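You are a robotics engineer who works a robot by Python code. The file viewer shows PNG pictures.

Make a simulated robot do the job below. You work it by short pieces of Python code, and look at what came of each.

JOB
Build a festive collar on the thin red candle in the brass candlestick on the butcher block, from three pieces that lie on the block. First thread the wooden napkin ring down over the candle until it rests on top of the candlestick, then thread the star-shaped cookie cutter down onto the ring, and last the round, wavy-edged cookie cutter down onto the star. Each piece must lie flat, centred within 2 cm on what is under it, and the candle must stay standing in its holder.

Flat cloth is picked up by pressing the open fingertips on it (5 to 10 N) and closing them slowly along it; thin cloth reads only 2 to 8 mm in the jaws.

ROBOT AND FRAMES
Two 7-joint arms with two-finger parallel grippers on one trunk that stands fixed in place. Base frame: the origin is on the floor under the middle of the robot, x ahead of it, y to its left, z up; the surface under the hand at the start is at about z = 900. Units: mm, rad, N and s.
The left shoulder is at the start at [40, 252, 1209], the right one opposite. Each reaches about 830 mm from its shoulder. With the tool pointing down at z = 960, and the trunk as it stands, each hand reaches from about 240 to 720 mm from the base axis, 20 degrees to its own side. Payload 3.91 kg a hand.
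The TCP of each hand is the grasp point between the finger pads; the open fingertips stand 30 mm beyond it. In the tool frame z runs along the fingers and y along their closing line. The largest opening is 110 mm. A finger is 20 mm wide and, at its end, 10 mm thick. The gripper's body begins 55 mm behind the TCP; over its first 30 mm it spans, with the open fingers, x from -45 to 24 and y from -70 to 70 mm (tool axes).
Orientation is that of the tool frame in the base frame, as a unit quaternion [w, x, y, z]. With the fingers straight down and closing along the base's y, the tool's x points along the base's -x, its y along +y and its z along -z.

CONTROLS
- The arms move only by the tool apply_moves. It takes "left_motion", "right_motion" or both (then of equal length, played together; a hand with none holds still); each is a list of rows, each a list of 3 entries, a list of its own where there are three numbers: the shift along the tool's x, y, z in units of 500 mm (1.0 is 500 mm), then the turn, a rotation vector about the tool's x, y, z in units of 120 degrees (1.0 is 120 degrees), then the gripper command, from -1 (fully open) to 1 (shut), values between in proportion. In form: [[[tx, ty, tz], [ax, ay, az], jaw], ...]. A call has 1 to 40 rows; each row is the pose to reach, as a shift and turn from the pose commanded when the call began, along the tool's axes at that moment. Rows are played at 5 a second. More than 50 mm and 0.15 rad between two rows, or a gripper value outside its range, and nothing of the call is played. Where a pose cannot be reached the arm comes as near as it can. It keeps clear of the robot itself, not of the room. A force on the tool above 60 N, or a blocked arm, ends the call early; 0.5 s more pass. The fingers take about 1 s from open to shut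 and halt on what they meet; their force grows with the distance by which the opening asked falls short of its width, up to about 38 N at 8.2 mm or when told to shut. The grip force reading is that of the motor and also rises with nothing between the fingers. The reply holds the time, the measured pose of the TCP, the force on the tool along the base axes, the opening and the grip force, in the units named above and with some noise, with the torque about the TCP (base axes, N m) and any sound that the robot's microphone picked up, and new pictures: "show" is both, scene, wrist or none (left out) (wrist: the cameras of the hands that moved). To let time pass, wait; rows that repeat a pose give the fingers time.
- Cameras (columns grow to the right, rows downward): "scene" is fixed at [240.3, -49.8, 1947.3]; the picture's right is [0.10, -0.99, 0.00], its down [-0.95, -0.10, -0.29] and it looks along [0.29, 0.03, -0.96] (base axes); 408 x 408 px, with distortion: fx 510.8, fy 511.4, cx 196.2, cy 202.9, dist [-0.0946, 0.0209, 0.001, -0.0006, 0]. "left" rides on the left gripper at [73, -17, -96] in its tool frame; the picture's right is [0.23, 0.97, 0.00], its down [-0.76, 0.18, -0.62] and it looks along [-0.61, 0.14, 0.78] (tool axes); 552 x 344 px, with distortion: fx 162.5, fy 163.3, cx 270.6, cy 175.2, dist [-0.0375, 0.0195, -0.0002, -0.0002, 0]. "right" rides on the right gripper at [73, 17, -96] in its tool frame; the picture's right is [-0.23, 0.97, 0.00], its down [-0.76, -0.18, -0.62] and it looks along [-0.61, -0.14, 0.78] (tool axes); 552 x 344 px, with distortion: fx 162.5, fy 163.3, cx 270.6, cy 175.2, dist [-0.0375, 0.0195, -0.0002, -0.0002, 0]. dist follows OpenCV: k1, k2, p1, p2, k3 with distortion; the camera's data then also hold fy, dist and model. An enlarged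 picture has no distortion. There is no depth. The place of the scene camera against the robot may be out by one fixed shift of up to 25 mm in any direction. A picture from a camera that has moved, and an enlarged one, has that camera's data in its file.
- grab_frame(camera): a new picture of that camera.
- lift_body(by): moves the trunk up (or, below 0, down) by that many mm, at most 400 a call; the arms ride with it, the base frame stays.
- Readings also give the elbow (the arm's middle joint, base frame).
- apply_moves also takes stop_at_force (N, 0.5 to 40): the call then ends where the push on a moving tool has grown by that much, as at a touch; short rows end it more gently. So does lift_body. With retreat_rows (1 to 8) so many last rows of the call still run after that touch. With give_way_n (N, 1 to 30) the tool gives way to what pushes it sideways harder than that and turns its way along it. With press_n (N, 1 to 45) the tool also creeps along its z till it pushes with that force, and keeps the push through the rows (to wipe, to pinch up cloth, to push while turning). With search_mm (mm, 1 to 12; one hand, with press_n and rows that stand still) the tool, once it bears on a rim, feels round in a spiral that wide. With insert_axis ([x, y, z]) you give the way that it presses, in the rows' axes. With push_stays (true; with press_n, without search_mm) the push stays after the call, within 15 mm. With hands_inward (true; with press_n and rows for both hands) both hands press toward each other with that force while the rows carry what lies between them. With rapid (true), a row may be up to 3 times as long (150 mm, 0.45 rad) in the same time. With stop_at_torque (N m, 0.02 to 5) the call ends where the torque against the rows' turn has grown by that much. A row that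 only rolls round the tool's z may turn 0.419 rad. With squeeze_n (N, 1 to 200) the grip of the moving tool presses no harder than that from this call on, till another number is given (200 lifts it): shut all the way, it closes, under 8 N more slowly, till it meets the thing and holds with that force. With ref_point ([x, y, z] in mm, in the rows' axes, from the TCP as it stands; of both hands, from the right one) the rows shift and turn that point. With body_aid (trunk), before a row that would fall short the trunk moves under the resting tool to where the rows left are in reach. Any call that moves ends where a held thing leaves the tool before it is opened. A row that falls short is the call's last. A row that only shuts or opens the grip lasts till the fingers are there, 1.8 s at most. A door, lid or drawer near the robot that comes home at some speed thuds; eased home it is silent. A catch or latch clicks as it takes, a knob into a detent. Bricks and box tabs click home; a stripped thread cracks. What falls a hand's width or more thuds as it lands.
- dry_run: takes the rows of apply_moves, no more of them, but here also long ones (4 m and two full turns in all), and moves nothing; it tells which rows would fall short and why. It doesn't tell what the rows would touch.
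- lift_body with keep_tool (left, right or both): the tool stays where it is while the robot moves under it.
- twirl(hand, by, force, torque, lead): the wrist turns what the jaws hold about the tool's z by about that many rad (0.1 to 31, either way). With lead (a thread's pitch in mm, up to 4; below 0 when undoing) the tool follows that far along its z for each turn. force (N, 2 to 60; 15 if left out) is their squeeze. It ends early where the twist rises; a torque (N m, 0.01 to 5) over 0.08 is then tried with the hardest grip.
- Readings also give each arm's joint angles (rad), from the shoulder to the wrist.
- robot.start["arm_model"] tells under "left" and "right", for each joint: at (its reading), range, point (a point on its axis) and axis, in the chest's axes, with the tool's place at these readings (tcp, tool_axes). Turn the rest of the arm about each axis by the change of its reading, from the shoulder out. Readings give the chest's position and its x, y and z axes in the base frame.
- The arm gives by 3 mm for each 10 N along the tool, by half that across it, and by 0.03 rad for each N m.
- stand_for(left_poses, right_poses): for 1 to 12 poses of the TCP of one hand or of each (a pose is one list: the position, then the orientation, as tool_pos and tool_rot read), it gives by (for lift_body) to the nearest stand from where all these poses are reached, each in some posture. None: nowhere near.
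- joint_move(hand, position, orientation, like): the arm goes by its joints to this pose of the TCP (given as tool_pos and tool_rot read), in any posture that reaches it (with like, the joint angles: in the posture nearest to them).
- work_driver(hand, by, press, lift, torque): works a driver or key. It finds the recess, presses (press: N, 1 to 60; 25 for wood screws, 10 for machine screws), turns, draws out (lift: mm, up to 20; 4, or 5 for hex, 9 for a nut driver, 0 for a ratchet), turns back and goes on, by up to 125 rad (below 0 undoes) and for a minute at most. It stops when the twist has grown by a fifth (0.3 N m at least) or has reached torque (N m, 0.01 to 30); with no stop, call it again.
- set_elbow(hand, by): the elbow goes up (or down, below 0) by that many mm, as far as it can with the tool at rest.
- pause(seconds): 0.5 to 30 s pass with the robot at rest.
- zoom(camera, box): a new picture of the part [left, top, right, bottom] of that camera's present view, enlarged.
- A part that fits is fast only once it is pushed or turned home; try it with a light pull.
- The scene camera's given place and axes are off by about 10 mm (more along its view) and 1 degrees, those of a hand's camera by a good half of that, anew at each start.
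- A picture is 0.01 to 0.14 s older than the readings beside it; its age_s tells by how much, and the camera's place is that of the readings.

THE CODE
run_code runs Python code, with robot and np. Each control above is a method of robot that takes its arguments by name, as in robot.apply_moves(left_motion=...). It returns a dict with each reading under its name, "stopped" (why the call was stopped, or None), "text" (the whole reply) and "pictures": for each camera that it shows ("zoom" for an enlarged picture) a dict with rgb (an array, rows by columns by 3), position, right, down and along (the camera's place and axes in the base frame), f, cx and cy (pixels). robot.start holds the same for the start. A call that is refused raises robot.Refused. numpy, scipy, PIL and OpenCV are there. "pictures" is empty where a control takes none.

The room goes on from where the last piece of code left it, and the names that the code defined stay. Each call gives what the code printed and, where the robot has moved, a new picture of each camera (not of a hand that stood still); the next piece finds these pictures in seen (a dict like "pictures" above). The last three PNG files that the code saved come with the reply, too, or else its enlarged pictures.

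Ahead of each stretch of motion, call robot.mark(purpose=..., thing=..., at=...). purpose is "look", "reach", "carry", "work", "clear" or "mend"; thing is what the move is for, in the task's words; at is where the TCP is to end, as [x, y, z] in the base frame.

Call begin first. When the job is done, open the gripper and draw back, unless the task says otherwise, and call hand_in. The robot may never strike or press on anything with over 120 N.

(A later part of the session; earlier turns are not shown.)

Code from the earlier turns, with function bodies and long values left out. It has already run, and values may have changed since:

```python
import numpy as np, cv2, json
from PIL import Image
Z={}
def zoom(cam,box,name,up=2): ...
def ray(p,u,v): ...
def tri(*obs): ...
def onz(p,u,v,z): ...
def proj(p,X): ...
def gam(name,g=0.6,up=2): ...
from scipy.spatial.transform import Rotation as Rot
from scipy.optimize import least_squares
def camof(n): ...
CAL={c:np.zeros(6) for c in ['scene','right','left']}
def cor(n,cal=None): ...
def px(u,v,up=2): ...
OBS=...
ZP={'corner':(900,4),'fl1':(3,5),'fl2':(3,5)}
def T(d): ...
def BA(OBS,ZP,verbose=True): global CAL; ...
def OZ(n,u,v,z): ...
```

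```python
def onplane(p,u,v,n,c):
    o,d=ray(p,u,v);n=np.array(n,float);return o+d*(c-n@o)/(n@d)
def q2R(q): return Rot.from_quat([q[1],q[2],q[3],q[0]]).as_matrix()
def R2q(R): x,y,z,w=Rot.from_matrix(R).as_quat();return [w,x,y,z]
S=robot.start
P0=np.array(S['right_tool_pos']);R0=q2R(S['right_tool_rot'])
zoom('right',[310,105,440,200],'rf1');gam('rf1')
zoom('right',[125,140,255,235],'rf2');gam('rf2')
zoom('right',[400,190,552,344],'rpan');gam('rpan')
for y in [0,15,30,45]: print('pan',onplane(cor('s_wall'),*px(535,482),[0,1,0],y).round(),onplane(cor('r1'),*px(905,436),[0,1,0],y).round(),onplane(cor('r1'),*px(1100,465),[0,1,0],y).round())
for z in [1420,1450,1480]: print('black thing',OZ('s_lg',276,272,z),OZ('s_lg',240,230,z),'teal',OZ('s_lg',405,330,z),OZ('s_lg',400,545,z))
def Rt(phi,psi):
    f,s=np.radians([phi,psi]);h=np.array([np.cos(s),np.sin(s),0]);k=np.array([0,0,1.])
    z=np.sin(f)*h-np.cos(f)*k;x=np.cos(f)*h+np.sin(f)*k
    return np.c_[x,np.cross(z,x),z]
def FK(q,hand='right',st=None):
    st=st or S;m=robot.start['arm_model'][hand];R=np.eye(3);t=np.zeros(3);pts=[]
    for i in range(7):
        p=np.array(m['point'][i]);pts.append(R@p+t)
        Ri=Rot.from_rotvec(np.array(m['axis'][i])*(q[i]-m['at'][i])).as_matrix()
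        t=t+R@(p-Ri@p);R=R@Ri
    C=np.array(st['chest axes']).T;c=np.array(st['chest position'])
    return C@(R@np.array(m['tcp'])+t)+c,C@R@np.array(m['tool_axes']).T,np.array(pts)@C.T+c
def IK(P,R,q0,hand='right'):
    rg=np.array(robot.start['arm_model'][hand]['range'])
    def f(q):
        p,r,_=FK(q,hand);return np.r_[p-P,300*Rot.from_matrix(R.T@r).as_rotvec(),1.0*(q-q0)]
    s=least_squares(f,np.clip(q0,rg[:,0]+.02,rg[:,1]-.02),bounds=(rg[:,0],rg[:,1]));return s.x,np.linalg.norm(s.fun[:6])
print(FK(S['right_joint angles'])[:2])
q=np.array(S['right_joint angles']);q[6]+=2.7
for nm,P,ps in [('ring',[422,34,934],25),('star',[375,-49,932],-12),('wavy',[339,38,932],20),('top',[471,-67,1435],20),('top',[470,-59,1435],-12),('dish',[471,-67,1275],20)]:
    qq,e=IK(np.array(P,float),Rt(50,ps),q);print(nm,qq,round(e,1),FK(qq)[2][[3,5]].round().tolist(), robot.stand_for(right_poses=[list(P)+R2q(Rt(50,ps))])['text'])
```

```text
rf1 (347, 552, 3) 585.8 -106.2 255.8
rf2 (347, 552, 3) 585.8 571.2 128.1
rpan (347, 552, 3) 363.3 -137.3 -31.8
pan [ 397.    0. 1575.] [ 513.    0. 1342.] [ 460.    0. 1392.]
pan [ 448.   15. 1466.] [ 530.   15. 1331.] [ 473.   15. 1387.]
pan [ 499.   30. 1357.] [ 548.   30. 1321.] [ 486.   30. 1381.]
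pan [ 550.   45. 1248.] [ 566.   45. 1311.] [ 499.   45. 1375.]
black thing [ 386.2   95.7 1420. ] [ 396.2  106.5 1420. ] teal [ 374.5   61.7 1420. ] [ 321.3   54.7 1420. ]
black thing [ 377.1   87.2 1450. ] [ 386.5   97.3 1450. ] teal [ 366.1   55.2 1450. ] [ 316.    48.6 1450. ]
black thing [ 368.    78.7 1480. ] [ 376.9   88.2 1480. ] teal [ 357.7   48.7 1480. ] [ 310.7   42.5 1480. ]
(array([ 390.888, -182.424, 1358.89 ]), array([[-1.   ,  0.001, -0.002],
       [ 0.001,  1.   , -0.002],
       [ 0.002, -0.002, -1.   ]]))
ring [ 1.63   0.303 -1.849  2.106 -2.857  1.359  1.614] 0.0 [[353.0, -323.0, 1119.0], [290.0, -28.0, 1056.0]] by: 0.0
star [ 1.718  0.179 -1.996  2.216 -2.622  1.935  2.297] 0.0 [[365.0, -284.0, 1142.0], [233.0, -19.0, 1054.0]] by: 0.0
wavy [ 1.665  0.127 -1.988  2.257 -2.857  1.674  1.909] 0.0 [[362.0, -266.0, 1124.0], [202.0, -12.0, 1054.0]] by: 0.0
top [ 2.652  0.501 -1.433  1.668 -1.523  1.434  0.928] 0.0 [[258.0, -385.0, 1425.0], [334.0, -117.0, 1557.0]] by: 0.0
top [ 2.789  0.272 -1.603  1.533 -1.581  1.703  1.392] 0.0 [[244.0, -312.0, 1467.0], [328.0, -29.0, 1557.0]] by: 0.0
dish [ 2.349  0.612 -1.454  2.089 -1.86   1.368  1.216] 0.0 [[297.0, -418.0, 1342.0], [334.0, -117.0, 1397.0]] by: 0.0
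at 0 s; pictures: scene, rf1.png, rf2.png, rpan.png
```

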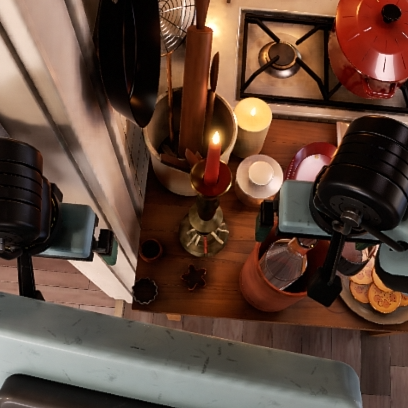

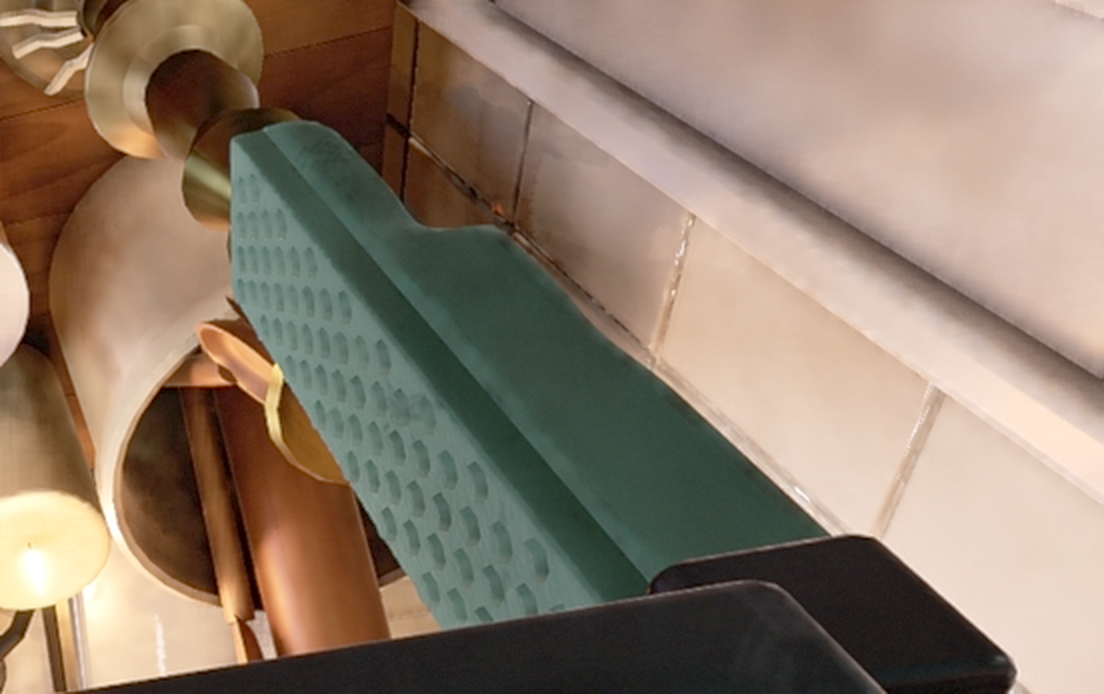

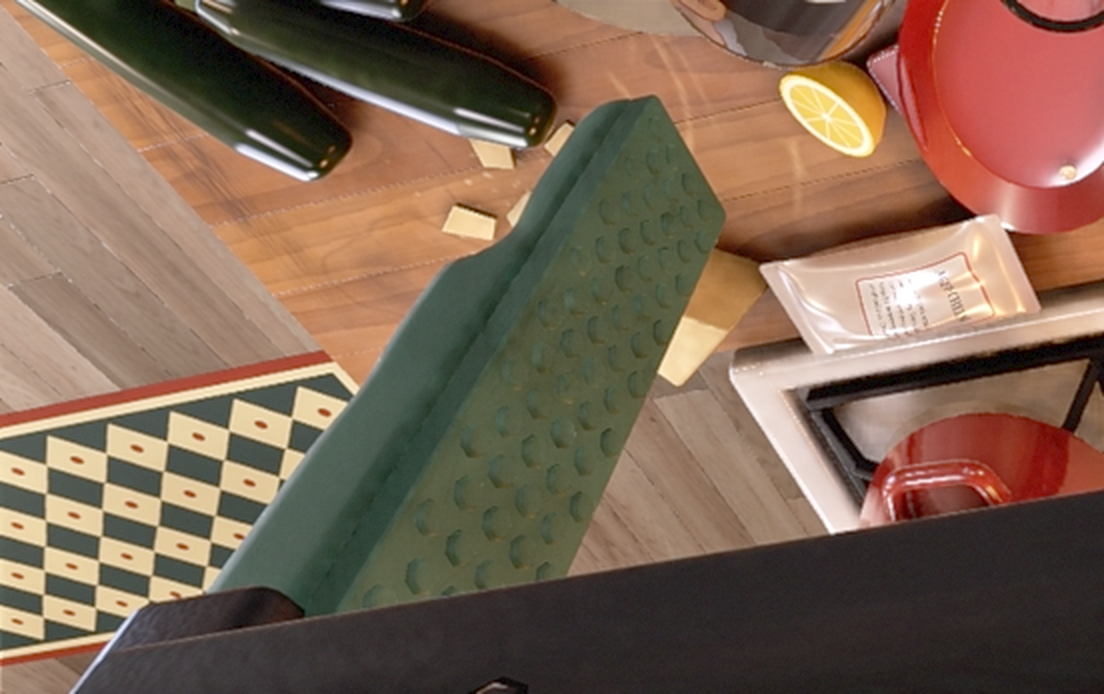

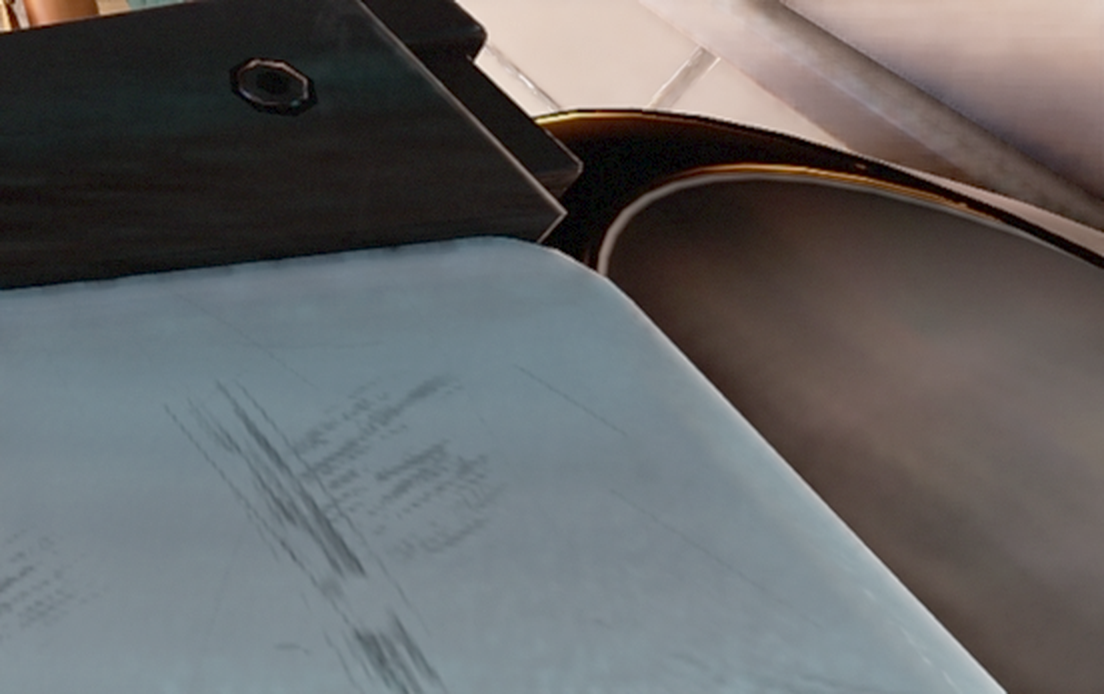

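```python
for uv in [(816,127),(836,127),(840,124),(903,137),(908,127),(955,137)]: print('floor',OZ('l2',*uv,0))
def az(n,u,v):
    o,d=ray(cor(n),*px(u,v));return o[:2],d[:2]/np.linalg.norm(d[:2])
def x2(a,b):
    t=np.linalg.solve(np.c_[a[1],-b[1]],b[0]-a[0]);return (a[0]+a[1]*t[0]).round(1)
print('frame corner',x2(az('l2',677,690),az('r2',1100,655)),x2(az('l2',677,690),az('r2',1100,690)),x2(az('l2',750,690),az('r2',1100,612)),x2(az('l0',575,690),az('r0',1060,690)))
print('table left edge',OZ('r2',692,690,900),OZ('l2',668,690,900),'front',OZ('r2',0,242,900))
def intool(X,P=P0,R=R0): return ((np.array(X)-P)@R).round(1)
for n,y,pts in [('rf1',55,[(231,141),(233,295),(440,625),(615,600)]),('rf2',-55,[(657,97),(725,215),(567,573),(338,608)])]:
    for uv in pts: print(n,uv,intool(onplane(cor(n),*px(*uv),R0[:,1],R0[:,1]@P0+y)))
for uv in [(231,141),(330,128),(420,226),(497,227),(825,535),(868,538),(1015,668),(615,600)]:
    print('side',uv,intool(onplane(cor('rf1'),*px(*uv),R0[:,0],R0[:,0]@P0+10)))
rng=np.random.default_rng(0)
def scan(P,R,hand):
    rg=np.array(robot.start['arm_model'][hand]['range']);out=[]
    for i in range(30):
        q0=rng.uniform(rg[:,0],rg[:,1]);q0[5]=abs(q0[5]);qq,e=IK(np.array(P,float),R,q0,hand)
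        if e<1 and qq[5]>0: out.append((FK(qq,hand)[2][3].round(),qq.round(2)))
    out.sort(key=lambda a:a[0][2])
    for o in out[::max(1,len(out)//5)]: print('   ',*o)
for hand in ['left','right']:
  for nm,P,ps in [('ring',[422,36,934],20),('top',[470,-62,1435],0)]:
    print(hand,nm,ps);scan(P,Rt(50,ps),hand)
```

```text
floor [432.7  78.8   0. ]
floor [429.1  94.    0. ]
floor [426.4  96.6   0. ]
floor [423.4 146.5   0. ]
floor [416.  148.8   0. ]
floor [414.  186.3   0. ]
frame corner [440.4  80.6] [446.6  80.1] [440.9  98.5] [516.9  76. ]
table left edge [476.8  68.8 900. ] [518.6  71.  900. ] front [ 319.3 -125.3  900. ]
rf1 (231, 141) [13.8 55.  28.5]
rf1 (233, 295) [-5.  55.  27.6]
rf1 (440, 625) [ -4.5  55.  -28.8]
rf1 (615, 600) [ 15.8  55.  -47. ]
rf2 (657, 97) [ 13.9 -55.   25.7]
rf2 (725, 215) [ -4.5 -55.   25.8]
rf2 (567, 573) [ -5.5 -55.  -29.3]
rf2 (338, 608) [ 13.9 -55.  -46.2]
side (231, 141) [10.  57.4 36.8]
side (330, 128) [10.  67.7 34.6]
side (420, 226) [10.  67.3  9.1]
side (497, 227) [10.  73.   6.1]
side (825, 535) [ 10.   72.6 -39.1]
side (868, 538) [ 10.   74.6 -40. ]
side (1015, 668) [ 10.   74.6 -51.3]
side (615, 600) [ 10.   58.7 -41.8]
left ring 20
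    [159. 220. 900.] [ 0.63 -0.02 -0.95  2.01  2.51  1.88  1.01]
    [ 41. 106. 910.] [ 0.24 -0.4  -0.64  2.01  2.14  1.46  0.62]
    [ 347.  287. 1086.] [ 1.52  0.19 -1.74  2.01 -2.75  2.01  2.06]
    [ 347.  287. 1086.] [ 1.52  0.19 -1.74  2.01 -2.75  2.01  2.06]
    [ 359.  186. 1280.] [ 2.16 -0.14 -2.31  2.01 -2.17  1.5   2.66]
left top 0
    [ 322.  188. 1376.] [ 2.37 -0.12 -0.98  1.29 -2.18  2.01  1.15]
    [ 322.  188. 1376.] [ 2.37 -0.12 -0.98  1.29 -2.18  2.01  1.15]
    [ 298.  212. 1418.] [ 2.53 -0.04 -1.23  1.29 -1.9   1.83  1.24]
    [ 298.  212. 1418.] [ 2.53 -0.04 -1.23  1.29 -1.9   1.83  1.24]
    [ 268.  223. 1452.] [ 2.69 -0.   -1.46  1.29 -1.67  1.66  1.28]
    [ 235.  223. 1480.] [ 2.84  0.   -1.67  1.29 -1.47  1.5   1.28]
    [ 205.  217. 1498.] [ 2.96 -0.02 -1.84  1.29 -1.3   1.37  1.25]
    [ 203.  216. 1499.] [ 2.97 -0.02 -1.85  1.29 -1.29  1.36  1.25]
    [ 203.  216. 1499.] [ 2.97 -0.02 -1.85  1.29 -1.29  1.36  1.25]
right ring 20
    [ 122. -215.  888.] [ 0.51 -0.04 -0.82  2.09  2.86  1.46  0.43]
    [  30. -106.  909.] [ 0.2  -0.4  -0.58  2.09  2.7   1.28 -0.05]
    [ 351. -311. 1106.] [ 1.59  0.27 -1.81  2.09 -2.86  1.46  1.64]
    [ 351. -311. 1106.] [ 1.59  0.27 -1.81  2.09 -2.86  1.46  1.64]
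    [ 355. -308. 1118.] [ 1.63  0.26 -1.85  2.09 -2.84  1.45  1.68]
right top 0
    [ 325. -310. 1373.] [ 2.36  0.25 -1.01  1.61 -1.98  2.01  1.15]
    [ 325. -310. 1373.] [ 2.36  0.25 -1.01  1.61 -1.98  2.01  1.15]
    [ 325. -310. 1373.] [ 2.36  0.25 -1.01  1.61 -1.98  2.01  1.15]
    [ 255. -342. 1449.] [ 2.72  0.37 -1.5   1.61 -1.61  1.63  1.24]
    [ 245. -343. 1457.] [ 2.76  0.37 -1.56  1.61 -1.57  1.58  1.24]
    [ 199. -336. 1491.] [ 2.97  0.34 -1.83  1.61 -1.38  1.38  1.22]
at 0 s; pictures: none, as the robot has not moved
```

```python
def dcyl(X,c,r,z1,z0=-1e4):
    a=np.hypot(X[:,0]-c[0],X[:,1]-c[1])-r;b=np.maximum(X[:,2]-z1,z0-X[:,2])
    return np.hypot(np.maximum(a,0),np.maximum(b,0))+np.minimum(np.maximum(a,b),0)
def dbox(X,lo,hi):
    d=np.maximum(np.array(lo)-X,X-np.array(hi));return np.linalg.norm(np.maximum(d,0),axis=1)+np.minimum(d.max(1),0)
CAN=np.array([485.,-62.])
OB={'table':lambda X:dbox(X,[317,-700,0],[900,69,900]),
'cooler':lambda X:dcyl(X,(391,-199),62,1168),
'bottle':lambda X:np.minimum(dcyl(X,(408,-200),20,1256),dcyl(X,(400,-200),40,1195)),
'glass':lambda X:dcyl(X,(425,-290),50,1100),
'stick':lambda X:np.min([dcyl(X,CAN,55,925),dcyl(X,CAN,34,1245,1005),dcyl(X,CAN,22,1245),dcyl(X,CAN,10,1400)],0),
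'frame':lambda X:np.min([dbox(X,[414,140,0],[900,245,2200]),dbox(X,[425,90,0],[900,245,2200]),dbox(X,[434,76,0],[900,245,2200])],0),
'pan':lambda X:dbox(X,[490,22,1315],[800,80,1800]),
'lhand':lambda X:dbox(X,[255,35,1325],[400,190,1600]),
'chest':lambda X:dbox(X,[-200,-170,950],[120,170,1330]),
'head':lambda X:dbox(X,[0,-150,1520],[280,150,1750]),
'star':lambda X:dcyl(X,(390,-52),28,926),'wavy':lambda X:dcyl(X,(354,43),27,925)}
def grid(x,y,z,n=(3,3,3)): return np.array(np.meshgrid(np.linspace(*x,n[0]),np.linspace(*y,n[1]),np.linspace(*z,n[2]))).reshape(3,-1).T
def toolpts(g):
    h=g/2;w=max(62,h+20);L=[grid((-45,24),(-w,w),(-85,-55),(4,9,2)),grid((-45,45),(-45,45),(-150,-100)),grid((-28,28),(-62,62),(-115,-85)),grid((60,98),(0,35),(-120,-85))]
    for s in(1,-1): L+=[grid((-10,10),(s*h,s*(h+10)),(5,30),(2,2,3)),grid((-10,10),(s*h,s*(h+17)),(-55,5),(2,2,4))]
    return np.vstack(L)
def clear(q,g=60,st=None):
    P,R,J=FK(q,'right',st);X=toolpts(g)@R.T+P;r=np.zeros(len(X))
    t=np.linspace(0,1,10)[:,None]
    X=np.vstack([X,J[3]+t*(J[5]-J[3]),J[3]+.5*t*(J[1]-J[3]),J[5]]);r=np.r_[r,[48]*10,[55]*10,60]
    return {k:float((f(X)-r).min()) for k,f in OB.items()}
def worst(c,n=4): return [(k,round(v)) for k,v in sorted(c.items(),key=lambda a:a[1])[:n]]
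def IKe(P,R,q0,ez,st=None,ax=2):
    rg=np.array(robot.start['arm_model']['right']['range'])
    def f(q):
        p,r,J=FK(q,'right',st);return np.r_[p-P,300*Rot.from_matrix(R.T@r).as_rotvec(),.03*(J[3][ax]-ez)]
    s=least_squares(f,np.clip(q0,rg[:,0]+.02,rg[:,1]-.02),bounds=(rg[:,0],rg[:,1]));return s.x,np.linalg.norm(s.fun[:6])
def H(ps): return np.array([np.cos(np.radians(ps)),np.sin(np.radians(ps)),0])
qn=np.array([.8,.2,-1.1,2.1,0,-1.3,-2.4])
for nm,C,ps in [('ring',[436,40.6,934],35),('ring',[436,40.6,934],42),('star',[390,-52,931],-12.5),('star',[390,-52,931],5.5),('star',[390,-52,931],23.5),('wavy',[354,43,931],35)]:
    for ex in [140,190,240,290]:
        qq,e=IKe(np.array(C)-15*H(ps),Rt(50,ps),qn,ex,ax=0);print(nm,ps,qq.round(2),round(e,1),FK(qq)[2][3].round(),worst(clear(qq),7))
for nm,C,ps in [('top',[485,-62,1435],35),('dish',[485,-62,1275],35)]:
    for ez in [1100,1200,1300,1400]:
        qq,e=IKe(np.array(C)-15*H(ps),Rt(50,ps),[2.2,.4,-1,1.7,1,-1.6,-2.2],ez);print(nm,ps,qq.round(2),round(e,1),FK(qq)[2][3].round(),worst(clear(qq),5))
```

```text
ring 35 [ 0.56  0.07 -0.77  2.12  0.04 -1.38 -2.89] 0.0 [ 140. -254.  891.] [('frame', 4), ('table', 7), ('star', 9), ('wavy', 10), ('stick', 10), ('chest', 24), ('cooler', 49)]
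ring 35 [ 0.74  0.22 -0.95  2.12  0.11 -1.37 -2.64] 0.0 [ 190. -302.  916.] [('frame', 4), ('table', 7), ('star', 9), ('wavy', 10), ('stick', 10), ('cooler', 30), ('chest', 51)]
ring 35 [ 0.95  0.34 -1.16  2.12  0.17 -1.33 -2.38] 0.0 [ 240. -337.  957.] [('frame', 4), ('table', 7), ('cooler', 7), ('star', 9), ('wavy', 10), ('stick', 10), ('bottle', 38)]
ring 35 [ 1.22  0.41 -1.43  2.12  0.23 -1.27 -2.1 ] 0.0 [ 290. -357. 1016.] [('cooler', -16), ('frame', 4), ('table', 7), ('star', 9), ('wavy', 10), ('stick', 10), ('bottle', 15)]
ring 42 [ 0.58  0.11 -0.74  2.12  0.19 -1.35 -3.  ] 0.0 [ 147. -267.  894.] [('table', 7), ('frame', 8), ('stick', 9), ('star', 9), ('wavy', 10), ('cooler', 30), ('chest', 34)]
ring 42 [ 0.74  0.25 -0.9   2.12  0.24 -1.3  -2.77] 0.0 [ 190. -312.  918.] [('table', 7), ('frame', 8), ('stick', 9), ('star', 9), ('wavy', 10), ('cooler', 17), ('bottle', 48)]
ring 42 [ 0.96  0.38 -1.13  2.12  0.29 -1.23 -2.51] 0.0 [ 240. -351.  962.] [('cooler', -3), ('table', 7), ('frame', 8), ('stick', 9), ('star', 9), ('wavy', 10), ('bottle', 28)]
ring 42 [ 1.24  0.46 -1.42  2.12  0.32 -1.15 -2.21] 0.0 [ 290. -373. 1026.] [('cooler', -24), ('table', 7), ('bottle', 7), ('frame', 8), ('stick', 9), ('star', 9), ('wavy', 10)]
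star -12.5 [ 0.58  0.11 -1.05  2.21 -0.58 -1.9  -2.14] 0.0 [ 140. -263.  892.] [('star', 2), ('table', 4), ('chest', 4), ('wavy', 13), ('stick', 28), ('cooler', 41), ('bottle', 66)]
star -12.5 [ 0.75  0.2  -1.19  2.21 -0.42 -2.   -1.95] 0.0 [ 190. -289.  914.] [('star', 2), ('table', 4), ('wavy', 13), ('stick', 28), ('chest', 41), ('cooler', 41), ('bottle', 66)]
star -12.5 [ 0.78  0.21 -1.21  2.21 -0.4  -2.01 -1.92] 0.1 [ 196. -292.  918.] [('star', 2), ('table', 4), ('wavy', 13), ('stick', 28), ('cooler', 41), ('chest', 45), ('bottle', 66)]
star -12.5 [ 0.78  0.21 -1.21  2.21 -0.4  -2.01 -1.92] 0.2 [ 196. -293.  918.] [('star', 2), ('table', 4), ('wavy', 13), ('stick', 28), ('cooler', 41), ('chest', 45), ('bottle', 66)]
star 5.5 [ 0.58  0.28 -1.02  2.33 -0.34 -1.7  -2.27] 0.0 [ 140. -319.  899.] [('star', 2), ('table', 4), ('chest', 23), ('wavy', 25), ('stick', 25), ('cooler', 27), ('bottle', 54)]
star 5.5 [ 0.77  0.37 -1.19  2.33 -0.23 -1.76 -2.06] 0.0 [ 190. -346.  927.] [('star', 2), ('table', 4), ('wavy', 25), ('stick', 25), ('cooler', 27), ('chest', 47), ('bottle', 54)]
star 5.5 [ 0.99  0.43 -1.38  2.33 -0.1  -1.8  -1.84] 0.0 [ 240. -364.  968.] [('star', 2), ('table', 4), ('wavy', 25), ('stick', 25), ('cooler', 27), ('chest', 50), ('bottle', 54)]
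star 5.5 [ 1.25  0.45 -1.62  2.33  0.04 -1.81 -1.58] 0.0 [ 290. -369. 1023.] [('star', 2), ('table', 4), ('cooler', 23), ('wavy', 25), ('stick', 25), ('chest', 50), ('glass', 51)]
star 23.5 [ 0.59  0.44 -0.94  2.39 -0.04 -1.47 -2.45] 0.0 [ 140. -372.  915.] [('star', 2), ('table', 4), ('cooler', 11), ('stick', 14), ('wavy', 30), ('bottle', 38), ('chest', 46)]
star 23.5 [ 0.81  0.56 -1.15  2.39  0.01 -1.47 -2.21] 0.0 [ 190. -403.  954.] [('star', 2), ('table', 4), ('cooler', 11), ('stick', 14), ('wavy', 30), ('bottle', 38), ('chest', 63)]
star 23.5 [ 1.07  0.62 -1.41  2.39  0.05 -1.46 -1.97] 0.0 [ 240. -421. 1003.] [('star', 2), ('table', 4), ('cooler', 11), ('stick', 14), ('wavy', 30), ('bottle', 38), ('chest', 63)]
star 23.5 [ 1.39  0.62 -1.73  2.39  0.1  -1.44 -1.69] 0.0 [ 290. -421. 1068.] [('star', 2), ('table', 4), ('cooler', 11), ('stick', 14), ('wavy', 30), ('bottle', 38), ('glass', 56)]
wavy 35 [ 0.58  0.23 -1.06  2.31 -0.09 -1.47 -2.6 ] 0.0 [ 140. -301.  895.] [('wavy', 3), ('table', 4), ('chest', 12), ('star', 24), ('stick', 70), ('frame', 71), ('cooler', 95)]
wavy 35 [ 0.77  0.31 -1.21  2.31 -0.03 -1.48 -2.39] 0.0 [ 190. -326.  921.] [('wavy', 3), ('table', 4), ('star', 24), ('chest', 40), ('stick', 70), ('frame', 71), ('cooler', 75)]
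wavy 35 [ 0.97  0.37 -1.39  2.31  0.03 -1.48 -2.17] 0.0 [ 240. -343.  959.] [('wavy', 3), ('table', 4), ('star', 24), ('chest', 42), ('cooler', 49), ('stick', 70), ('frame', 71)]
wavy 35 [ 1.22  0.38 -1.61  2.31  0.09 -1.47 -1.92] 0.0 [ 290. -347. 1011.] [('wavy', 3), ('table', 4), ('cooler', 22), ('star', 24), ('glass', 42), ('chest', 42), ('bottle', 53)]
top 35 [ 2.03  0.18 -0.5   1.65  1.11 -2.01 -2.6 ] 0.2 [ 362. -298. 1284.] [('head', 14), ('stick', 22), ('bottle', 37), ('pan', 46), ('cooler', 64)]
top 35 [ 2.03  0.18 -0.5   1.65  1.11 -2.01 -2.6 ] 0.1 [ 362. -298. 1284.] [('head', 14), ('stick', 22), ('bottle', 37), ('pan', 46), ('cooler', 65)]
top 35 [ 2.09  0.27 -0.62  1.65  1.22 -1.9  -2.55] 0.0 [ 353. -325. 1300.] [('head', 14), ('stick', 22), ('pan', 46), ('bottle', 70), ('lhand', 72)]
top 35 [ 2.56  0.57 -1.35  1.65  1.72 -1.35 -2.5 ] 0.0 [ 267. -405. 1400.] [('head', 14), ('stick', 22), ('pan', 46), ('lhand', 72), ('frame', 97)]
dish 35 [ 1.55  0.19 -0.46  2.07  0.89 -2.01 -2.61] 0.0 [ 359. -302. 1126.] [('cooler', -24), ('glass', -24), ('bottle', -13), ('stick', 3), ('pan', 69)]
dish 35 [ 1.79  0.5  -0.8   2.07  1.16 -1.66 -2.4 ] 0.0 [ 342. -391. 1200.] [('stick', 3), ('bottle', 36), ('cooler', 66), ('pan', 69), ('lhand', 72)]
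dish 35 [ 2.19  0.69 -1.3   2.07  1.36 -1.27 -2.27] 0.0 [ 299. -442. 1300.] [('stick', 3), ('bottle', 42), ('pan', 69), ('lhand', 72), ('head', 83)]
dish 35 [ 2.68  0.69 -1.87  2.07  1.54 -0.87 -2.21] 0.0 [ 239. -441. 1400.] [('stick', 3), ('bottle', 42), ('pan', 69), ('lhand', 72), ('head', 83)]
at 0 s; pictures: none, as the robot has not moved
```

```python
d=robot.dry_run(right_motion=[[[0.1,0,0],[0,0,0],0]]);print(d)
q0=np.array(S['right_joint angles'])
Ppre=np.array([365,0,1010.]);q1,e=IKe(Ppre,Rt(50,37),qn,175,ax=0);print(q1,e,worst(clear(q1)))
def path(qa,qb,n=12,g=110,show=True):
    m=1e9
    for t in np.linspace(0,1,n+1):
        q=qa+t*(qb-qa);P,R,J=FK(q);c=clear(q,g);m=min(m,min(c.values()))
        if show: print(round(t,2),'tcp',P.round(),'z',R[:,2].round(2),'el',J[3].round(),'wr',J[5].round(),worst(c,3))
    return m
path(q0,q1)
```

```text
{'stopped': None, 'text': 'every row is in reach', 'every row is in reach': '', 'pictures': {}}
[ 0.677  0.168 -0.834  2.441  0.142 -1.696 -2.752] 1.622733982483826e-12 [('chest', 43), ('cooler', 51), ('stick', 53), ('star', 57)]
0.0 tcp [ 391. -182. 1359.] z [-0. -0. -1.] el [ 256. -418. 1402.] wr [ 391. -182. 1549.] [('head', 43), ('stick', 58), ('bottle', 75)]
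0.08 tcp [ 392. -100. 1311.] z [-0.11  0.28 -0.95] el [ 288. -407. 1370.] wr [ 412. -153. 1493.] [('bottle', 30), ('stick', 39), ('lhand', 64)]
0.17 tcp [ 376.  -25. 1284.] z [-0.25  0.54 -0.81] el [ 315. -396. 1331.] wr [ 423. -127. 1437.] [('lhand', 4), ('stick', 28), ('frame', 60)]
0.25 tcp [ 354.   36. 1278.] z [-0.37  0.74 -0.56] el [ 335. -385. 1288.] wr [ 424. -105. 1384.] [('lhand', -21), ('stick', 5), ('frame', 37)]
0.33 tcp [ 339.   79. 1288.] z [-0.41  0.88 -0.25] el [ 348. -374. 1242.] wr [ 417.  -88. 1335.] [('lhand', -37), ('bottle', -10), ('stick', 3)]
0.42 tcp [ 340.  104. 1304.] z [-0.33  0.94  0.07] el [ 354. -363. 1193.] wr [ 403.  -75. 1291.] [('lhand', -51), ('bottle', -41), ('stick', 7)]
0.5 tcp [ 358.  113. 1313.] z [-0.14  0.94  0.31] el [ 351. -352. 1144.] wr [ 384.  -65. 1253.] [('bottle', -46), ('cooler', -35), ('lhand', -31)]
0.58 tcp [ 387.  109. 1305.] z [0.13 0.89 0.44] el [ 340. -341. 1095.] wr [ 363.  -60. 1221.] [('cooler', -65), ('bottle', -38), ('glass', -12)]
0.67 tcp [ 418.   95. 1273.] z [0.41 0.81 0.41] el [ 321. -330. 1048.] wr [ 340.  -59. 1195.] [('cooler', -47), ('bottle', -17), ('frame', -13)]
0.75 tcp [ 439.   76. 1219.] z [0.64 0.73 0.24] el [ 294. -319. 1004.] wr [ 316.  -62. 1174.] [('cooler', -23), ('frame', -2), ('stick', 7)]
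0.83 tcp [ 439.   54. 1150.] z [ 0.77  0.64 -0.03] el [ 260. -307.  966.] wr [ 293.  -68. 1157.] [('frame', -3), ('cooler', 5), ('stick', 7)]
0.92 tcp [ 414.   29. 1077.] z [ 0.76  0.55 -0.35] el [ 220. -296.  933.] wr [ 270.  -76. 1143.] [('stick', 8), ('frame', 19), ('cooler', 35)]
1.0 tcp [ 365.    0. 1010.] z [ 0.61  0.46 -0.64] el [ 175. -285.  907.] wr [ 249.  -88. 1132.] [('stick', 30), ('cooler', 38), ('chest', 43)]
at 0 s; pictures: scene
```

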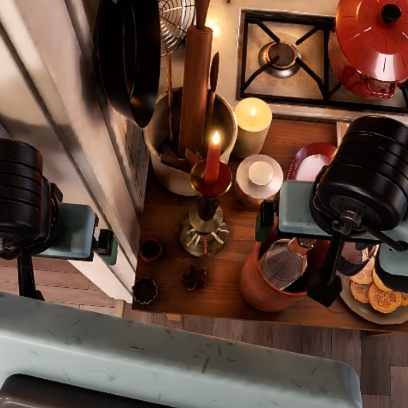

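```python
import time
OB['head']=lambda X:dbox(X,[0,-190,1400],[262,160,1750])
Cch=np.array(S['chest axes']).T;cch=np.array(S['chest position'])
OB['chest']=lambda X:dbox((X-cch)@Cch,[-130,-175,-330],[130,175,110])
AM=robot.start['arm_model']['right'];RG=np.array(AM['range'])
def FKb(Q,st=None):
    st=st or S;n=len(Q);R=np.tile(np.eye(3),(n,1,1));t=np.zeros((n,3));pts=[]
    for i in range(7):
        p=np.array(AM['point'][i]);pts.append(R@p+t)
        Ri=Rot.from_rotvec(np.outer(Q[:,i]-AM['at'][i],AM['axis'][i])).as_matrix()
        t=t+np.einsum('nij,nj->ni',R,p-Ri@p);R=R@Ri
    C=np.array(st['chest axes']).T;c=np.array(st['chest position'])
    return (R@np.array(AM['tcp'])+t)@C.T+c,C@R@np.array(AM['tool_axes']).T,np.stack(pts,1)@C.T+c
def tp2(g):
    h=g/2;w=max(62,h+20);return np.vstack([grid((-45,24),(-w,w),(-85,-55),(2,5,2)),grid((-45,45),(-45,45),(-120,-120),(2,2,1)),grid((95,95),(0,35),(-120,-85),(1,2,2)),grid((0,0),(-h-15,h+15),(-20,32),(1,3,2))])
def clearb(Q,g=110,keys=None,st=None):
    P,R,J=FKb(Q,st);X=np.einsum('nij,kj->nki',R,tp2(g))+P[:,None];r=np.zeros(X.shape[1]);t=np.linspace(0,1,8)[None,:,None]
    X=np.concatenate([X,J[:,3:4]+t*(J[:,5:6]-J[:,3:4]),J[:,3:4]+.5*t[:,::3]*(J[:,1:2]-J[:,3:4]),J[:,5:6]],1);r=np.r_[r,[48]*8,[55]*3,60]
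    return np.stack([(OB[k](X.reshape(-1,3)).reshape(len(Q),-1)-r).min(1) for k in (keys or OB)],1),P
def plan(qa,qb,nv,init,marg=45,g=110,keys=None,n=14):
    t=np.linspace(0,1,n)[:,None]
    def f(x):
        W=np.vstack([qa,x.reshape(nv,7),qb]);Q=np.vstack([W[i]+t*(W[i+1]-W[i]) for i in range(nv+1)])
        c,P=clearb(Q,g,keys);P=P.reshape(nv+1,n,3)
        L=P[:,:1]+t[None]*(P[:,-1:]-P[:,:1]);dev=np.linalg.norm(P-L,axis=2)
        sink=np.minimum(P[:,:1,2],P[:,-1:,2])-P[:,:,2]
        return np.r_[np.maximum(marg-c,0).ravel(),np.maximum(dev-150,0).ravel(),np.maximum(sink-25,0).ravel(),5*np.diff(W,axis=0).ravel(),.15*np.diff(P,axis=1).ravel()]
    lo=np.tile(RG[:,0]+.08,nv);hi=np.tile(RG[:,1]-.08,nv)
    s=least_squares(f,np.clip(init.ravel(),lo+.01,hi-.01),bounds=(lo,hi),max_nfev=40,diff_step=1e-3)
    W=np.vstack([qa,s.x.reshape(nv,7),qb]);t=np.linspace(0,1,40)[:,None];Q=np.vstack([W[i]+t*(W[i+1]-W[i]) for i in range(nv+1)]);c,P=clearb(Q,g,keys)
    return s.cost,c.min(),np.linalg.norm(np.diff(P,axis=0),axis=1).sum(),W
Ppre=np.array([345,10,1020.]);q1,e=IKe(Ppre,Rt(50,37),qn,175,ax=0);print(q1,e,worst(clear(q1,110)))
t0=time.time();RES={1:[],2:[]}
while time.time()-t0<40:
    for nv in (1,2):
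        init=np.linspace(q0,q1,nv+2)[1:-1]+rng.normal(0,.7,(1,7))+rng.normal(0,.3,(nv,7))
        RES[nv].append(plan(q0,q1,nv,init))
for nv in RES:
    RES[nv].sort(key=lambda a:a[0]);print(nv,len(RES[nv]))
    for r in RES[nv][:4]: print(np.round(r[:3]),r[3][1:-1].round(2).tolist(),FKb(r[3][1:-1])[0].round().tolist())
```

```text
[ 0.679  0.12  -0.887  2.48   0.086 -1.771 -2.733] 2.6200567044303665e-13 [('chest', 30), ('stick', 52), ('cooler', 58), ('star', 67)]
1 33
[6282.    4. 1114.] [[1.98, 2.04, -2.49, 2.43, -0.25, 1.93, -2.92]] [[33.0, -308.0, 1121.0]]
[9674.   -8. 1276.] [[2.19, 2.0, -2.49, 2.43, -1.08, 1.92, -0.35]] [[27.0, -340.0, 984.0]]
[10372.    -7.   577.] [[2.41, 1.08, -1.72, 2.43, -0.52, 0.34, -0.4]] [[301.0, -54.0, 1269.0]]
[10372.    -7.   577.] [[2.41, 1.08, -1.72, 2.43, -0.53, 0.34, -0.4]] [[301.0, -54.0, 1269.0]]
2 33
[ 841.   31. 1033.] [[2.29, 2.18, -2.44, 2.33, 0.31, 1.6, -2.89], [0.94, 1.19, -1.64, 2.3, -0.43, 0.54, -2.76]] [[164.0, -344.0, 1182.0], [165.0, -103.0, 925.0]]
[ 888.   31. 1056.] [[2.56, 2.19, -2.41, 2.13, 0.13, 1.45, -2.92], [1.17, 1.29, -1.89, 2.3, -0.52, 0.63, -2.92]] [[231.0, -369.0, 1169.0], [142.0, -147.0, 909.0]]
[1165.   25.  928.] [[1.97, 1.52, -1.1, 1.89, -0.39, 1.22, -1.94], [0.53, 1.83, -1.4, 2.43, 0.74, 1.83, -2.28]] [[370.0, -323.0, 1331.0], [194.0, -342.0, 1167.0]]
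[1378.   29. 1405.] [[1.61, 2.35, -1.86, 2.21, 0.86, 1.68, -1.81], [1.46, 1.49, -2.32, 2.32, -0.94, 0.83, -2.52]] [[164.0, -480.0, 1255.0], [58.0, -237.0, 878.0]]
at 0 s; pictures: none, as the robot has not moved
```

```python
def IKh(P,R,q0,ez,hand,st=None,ax=2,mg=0.0):
    rg=np.array(robot.start['arm_model'][hand]['range'])
    def f(q):
        p,r,J=FK(q,hand,st);return np.r_[p-P,300*Rot.from_matrix(R.T@r).as_rotvec(),.03*(J[3][ax]-ez)]
    s=least_squares(f,np.clip(q0,rg[:,0]+.02+mg,rg[:,1]-.02-mg),bounds=(rg[:,0]+mg,rg[:,1]-mg));return s.x,np.linalg.norm(s.fun[:6])
def clearh(q,hand,g=60,st=None,arm=False):
    P,R,J=FK(q,hand,st);X=(toolpts(g)*[1,1 if hand=='right' else -1,1])@R.T+P;r=np.zeros(len(X))
    if arm: X=X[:0];r=r[:0]
    t=np.linspace(0,1,10)[:,None]
    X=np.vstack([X,J[3]+t*(J[5]-J[3]),J[3]+.5*t*(J[1]-J[3]),J[5]]);r=np.r_[r,[48]*10,[55]*10,60]
    return {k:float((f(X)-r).min()) for k,f in OB.items() if not(hand=='left' and k=='lhand')}
qh=np.array([2.1,0,-2.2,2,-2.2,1.6,2.5])
for hand,cases in [('left',[('ring',[436,40.6,934],30,50),('ring',[436,40.6,934],37,50),('ring',[436,40.6,934],37,43),('star',[390,-52,931],-48,50),('star',[390,-52,931],-12,50),('wavy',[354,43,931],-45,50)]),('right',[('ring',[436,40.6,934],37,50),('star',[390,-52,931],-12,50),('wavy',[354,43,931],35,50)])]:
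  for nm,C,ps,ph in cases:
    for ez in [1000,1200,1300,1400]:
        qq,e=IKh(np.array(C)-15*H(ps),Rt(ph,ps),qh,ez,hand);print(hand,nm,ps,ph,qq.round(2),round(e,1),FK(qq,hand)[2][3].round(),worst(clearh(qq,hand,arm=True),3))
for nm,C,ps in [('top',[485,-62,1435],-15),('dish',[485,-62,1275],-15)]:
    for ez in [1100,1300,1400,1500]:
        qq,e=IKh(np.array(C)-15*H(ps),Rt(50,ps),[2.5,0,-1.2,1.3,-1.9,1.8,1.2],ez,'left');print(nm,ps,qq.round(2),round(e,1),FK(qq,'left')[2][3].round(),worst(clearh(qq,'left'),5))
```

```text
left ring 30 50 [ 1.67  0.09 -1.86  1.91 -2.48  2.01  2.34] 0.2 [ 364.  253. 1130.] [('frame', -4), ('chest', 40), ('cooler', 63)]
left ring 30 50 [ 1.9  -0.01 -2.07  1.91 -2.24  1.82  2.54] 0.0 [ 372.  223. 1200.] [('frame', -13), ('chest', 25), ('cooler', 63)]
left ring 30 50 [ 2.24 -0.27 -2.36  1.91 -1.93  1.42  2.77] 0.0 [ 342.  144. 1300.] [('chest', -25), ('frame', 17), ('cooler', 63)]
left ring 30 50 [ 2.37 -0.4  -2.46  1.91 -1.83  1.24  2.83] 0.1 [ 315.  105. 1328.] [('chest', -51), ('head', 32), ('frame', 50)]
left ring 37 50 [ 1.73  0.03 -1.9   1.83 -2.34  2.01  2.47] 0.2 [ 367.  233. 1147.] [('frame', -8), ('chest', 32), ('cooler', 43)]
left ring 37 50 [ 1.9  -0.05 -2.06  1.84 -2.15  1.85  2.61] 0.0 [ 371.  210. 1200.] [('frame', -12), ('chest', 19), ('cooler', 43)]
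left ring 37 50 [ 2.25 -0.31 -2.37  1.84 -1.81  1.42  2.79] 0.0 [ 337.  131. 1300.] [('chest', -31), ('frame', 22), ('cooler', 43)]
left ring 37 50 [ 2.34 -0.4  -2.44  1.84 -1.72  1.29  2.82] 0.1 [ 318.  105. 1320.] [('chest', -49), ('head', 41), ('cooler', 43)]
left ring 37 43 [ 1.64  0.1  -1.76  1.85 -2.38  2.01  2.36] 0.2 [ 362.  256. 1122.] [('frame', -2), ('chest', 42), ('cooler', 46)]
left ring 37 43 [ 1.9   0.01 -2.    1.85 -2.12  1.78  2.55] 0.0 [ 373.  230. 1200.] [('frame', -14), ('chest', 27), ('cooler', 46)]
left ring 37 43 [ 2.23 -0.21 -2.31  1.85 -1.81  1.38  2.72] 0.0 [ 348.  161. 1300.] [('chest', -17), ('frame', 11), ('cooler', 46)]
left ring 37 43 [ 2.42 -0.4  -2.47  1.85 -1.64  1.1   2.77] 0.1 [ 309.  105. 1342.] [('chest', -52), ('head', 18), ('cooler', 46)]
left star -48 50 [ 1.13  0.45 -1.39  2.2  -2.85  1.18  0.83] 0.0 [ 271.  371. 1000.] [('wavy', 77), ('frame', 84), ('chest', 85)]
left star -48 50 [ 1.61  0.43 -1.85  2.2  -2.86  1.04  1.31] 1.1 [ 340.  364. 1115.] [('frame', 47), ('wavy', 78), ('chest', 86)]
left star -48 50 [ 1.65  0.41 -1.89  2.2  -2.86  1.03  1.36] 2.0 [ 344.  361. 1127.] [('frame', 44), ('wavy', 78), ('chest', 84)]
left star -48 50 [ 1.69  0.4  -1.93  2.2  -2.86  1.02  1.4 ] 2.8 [ 348.  357. 1137.] [('frame', 41), ('wavy', 79), ('chest', 83)]
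left star -12 50 [ 1.55  0.12 -1.84  2.11 -2.86  1.73  1.81] 0.1 [ 352.  264. 1092.] [('frame', 10), ('chest', 45), ('wavy', 105)]
left star -12 50 [ 1.9  -0.04 -2.12  2.11 -2.63  1.56  2.2 ] 0.0 [ 371.  215. 1200.] [('frame', -12), ('chest', 21), ('wavy', 108)]
left star -12 50 [ 2.25 -0.3  -2.34  2.11 -2.45  1.3   2.58] 0.0 [ 338.  134. 1300.] [('chest', -30), ('frame', 21), ('head', 63)]
left star -12 50 [ 2.35 -0.4  -2.4   2.11 -2.42  1.2   2.7 ] 0.1 [ 316.  104. 1324.] [('chest', -51), ('head', 36), ('frame', 50)]
left wavy -45 50 [ 0.67  0.65 -0.99  2.46 -2.86  1.21  0.53] 0.6 [151. 435. 953.] [('chest', 70), ('frame', 113), ('wavy', 125)]
left wavy -45 50 [ 0.79  0.7  -1.11  2.45 -2.86  1.18  0.64] 2.3 [174. 448. 974.] [('chest', 71), ('frame', 112), ('wavy', 126)]
left wavy -45 50 [ 0.83  0.72 -1.15  2.45 -2.86  1.17  0.68] 3.1 [182. 452. 983.] [('chest', 72), ('frame', 111), ('wavy', 126)]
left wavy -45 50 [ 0.88  0.73 -1.19  2.45 -2.86  1.16  0.71] 3.8 [190. 455. 991.] [('chest', 72), ('frame', 110), ('wavy', 126)]
right ring 37 50 [ 1.37  0.44 -1.57  2.12 -2.86  1.2   1.16] 0.7 [ 312. -365. 1055.] [('cooler', -29), ('bottle', 2), ('glass', 16)]
right ring 37 50 [ 1.9   0.29 -2.11  2.12 -2.86  1.04  1.75] 0.0 [ 366. -323. 1200.] [('cooler', -59), ('bottle', -28), ('glass', 22)]
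right ring 37 50 [ 2.    0.23 -2.2   2.12 -2.86  1.01  1.88] 0.9 [ 369. -304. 1229.] [('cooler', -60), ('bottle', -32), ('glass', 41)]
right ring 37 50 [ 2.03  0.21 -2.24  2.12 -2.86  1.    1.93] 1.7 [ 369. -297. 1240.] [('cooler', -57), ('bottle', -34), ('glass', 49)]
right star -12 50 [ 1.56  0.24 -1.87  2.21 -2.76  2.01  2.12] 0.3 [ 349. -302. 1095.] [('cooler', -31), ('glass', -28), ('bottle', -2)]
right star -12 50 [ 1.91  0.07 -2.15  2.21 -2.47  1.8   2.5 ] 0.0 [ 373. -251. 1200.] [('cooler', -49), ('bottle', -39), ('chest', 37)]
right star -12 50 [ 2.24 -0.21 -2.39  2.21 -2.25  1.47  2.82] 0.0 [ 349. -163. 1300.] [('chest', -15), ('bottle', 11), ('cooler', 26)]
right star -12 50 [ 2.41 -0.4  -2.49  2.21 -2.17  1.25  2.99] 0.1 [ 310. -104. 1339.] [('chest', -51), ('head', 20), ('cooler', 74)]
right wavy 35 50 [ 2.04  0.05 -2.27  2.31 -2.86  1.3   2.13] 3.5 [ 372. -244. 1240.] [('cooler', -34), ('bottle', -26), ('chest', 30)]
right wavy 35 50 [ 2.14 -0.05 -2.36  2.31 -2.86  1.25  2.29] 2.0 [ 365. -213. 1272.] [('bottle', -25), ('cooler', -9), ('chest', 13)]
right wavy 35 50 [ 2.23 -0.15 -2.42  2.31 -2.86  1.22  2.45] 1.5 [ 353. -181. 1300.] [('chest', -6), ('bottle', 3), ('cooler', 16)]
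right wavy 35 50 [ 2.31 -0.25 -2.47  2.31 -2.86  1.18  2.58] 1.9 [ 339. -152. 1320.] [('chest', -24), ('bottle', 35), ('cooler', 37)]
top -15 [ 2.21 -0.12 -0.75  1.4  -2.3   2.01  0.89] 0.3 [ 344.  192. 1333.] [('chest', -6), ('head', 8), ('frame', 15), ('stick', 22), ('pan', 32)]
top -15 [ 2.21 -0.12 -0.76  1.4  -2.3   2.01  0.89] 0.0 [ 344.  192. 1334.] [('chest', -6), ('head', 8), ('frame', 15), ('stick', 22), ('pan', 32)]
top -15 [ 2.46  0.06 -1.14  1.4  -1.88  1.72  1.06] 0.0 [ 314.  245. 1400.] [('head', 8), ('stick', 22), ('chest', 22), ('pan', 32), ('frame', 45)]
top -15 [ 2.96  0.1  -1.85  1.4  -1.24  1.17  1.05] 0.0 [ 205.  256. 1500.] [('head', -49), ('stick', 22), ('pan', 32), ('chest', 40), ('frame', 58)]
dish -15 [ 1.81 -0.04 -0.9   1.82 -2.48  2.01  1.04] 0.2 [ 371.  216. 1203.] [('frame', -12), ('stick', 3), ('head', 8), ('chest', 21), ('pan', 32)]
dish -15 [ 2.13  0.14 -1.23  1.82 -2.11  1.71  1.31] 0.0 [ 361.  271. 1300.] [('stick', 3), ('frame', 4), ('head', 8), ('pan', 32), ('chest', 36)]
dish -15 [ 2.5   0.19 -1.61  1.82 -1.84  1.35  1.46] 0.0 [ 312.  288. 1400.] [('stick', 3), ('head', 8), ('pan', 32), ('chest', 42), ('frame', 46)]
dish -15 [ 2.97  0.06 -2.1   1.82 -1.48  0.83  1.52] 0.0 [ 210.  246. 1497.] [('head', -51), ('stick', 3), ('pan', 32), ('chest', 36), ('frame', 58)]
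at 0 s; pictures: none, as the robot has not moved
```

```python
sh=np.array([40,252,1209.])
t0=time.time()
for el in [55,25,0,-30]:
    dv=np.array([np.cos(np.radians(el)),0,np.sin(np.radians(el))]);out=[]
    for r in range(800,900,8):
        out.append((r,robot.stand_for(left_poses=[list(sh+r*dv)+R2q(Rt(90+el,0))]).get('by')))
        if time.time()-t0>80: break
    print(el,out)
print(time.time()-t0)
```

```text
55 [(800, 0.0), (808, None), (816, None), (824, None), (832, None), (840, None), (848, None), (856, None), (864, None), (872, None), (880, None), (888, None), (896, None)]
25 [(800, 0.0), (808, None), (816, None), (824, None), (832, None), (840, None), (848, None), (856, None), (864, None), (872, None), (880, None), (888, None), (896, None)]
0 [(800, -100.0), (808, -100.0), (816, -100.0), (824, None), (832, None), (840, None), (848, None), (856, None), (864, None), (872, None), (880, None), (888, None), (896, None)]
-30 [(800, -200.0), (808, -200.0), (816, -200.0), (824, -200.0), (832, -300.0), (840, -300.0), (848, -300.0), (856, -300.0), (864, -300.0), (872, -400.0), (880, -400.0), (888, -400.0), (896, -400.0)]
7.116196393966675
at 0 s; pictures: scene
```

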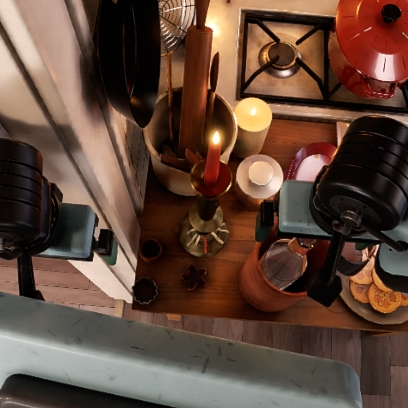

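```python
robot.mark(purpose='reach',thing='wooden napkin ring',at=[424,32,934])
S=robot.lift_body(by=50,keep_tool='both');print(S['text'])
```

```text
clock: 1.5
left_tool_pos: [350.3, 111.4, 1356.6]
left_tool_rot: [-0.002, 0.001, 1.0, -0.001]
left_contact_force: [0.9, 0.8, -0.3]
left_wrist_torque: [-0.03, 0.0, 0.03]
left_finger_gap: 110.0
left_grasp_force: 0.1
left_joint angles: [2.279, 0.49, -1.428, 1.682, -0.979, 1.897, -1.813]
left_elbow: [254.6, 382.9, 1432.1]
right_tool_pos: [392.6, -183.5, 1358.5]
right_tool_rot: [-0.001, 0.0, 1.0, 0.0]
right_contact_force: [-0.1, -0.2, 0.3]
right_wrist_torque: [0.01, 0.0, 0.0]
right_finger_gap: 109.9
right_grasp_force: 0.0
right_joint angles: [2.365, 0.618, -1.618, 1.6, -0.997, 1.887, -2.08]
right_elbow: [228.3, -419.8, 1440.4]
trunk travel left (down, up): [-514.0, 0.0]
chest position: [-16.2, 0.4, 1262.2]
chest axes: [[0.9923, 0.0, -0.1239], [0.0, 1.0, 0.0], [0.1239, 0.0, 0.9923]]
at 2 s; pictures: scene
```

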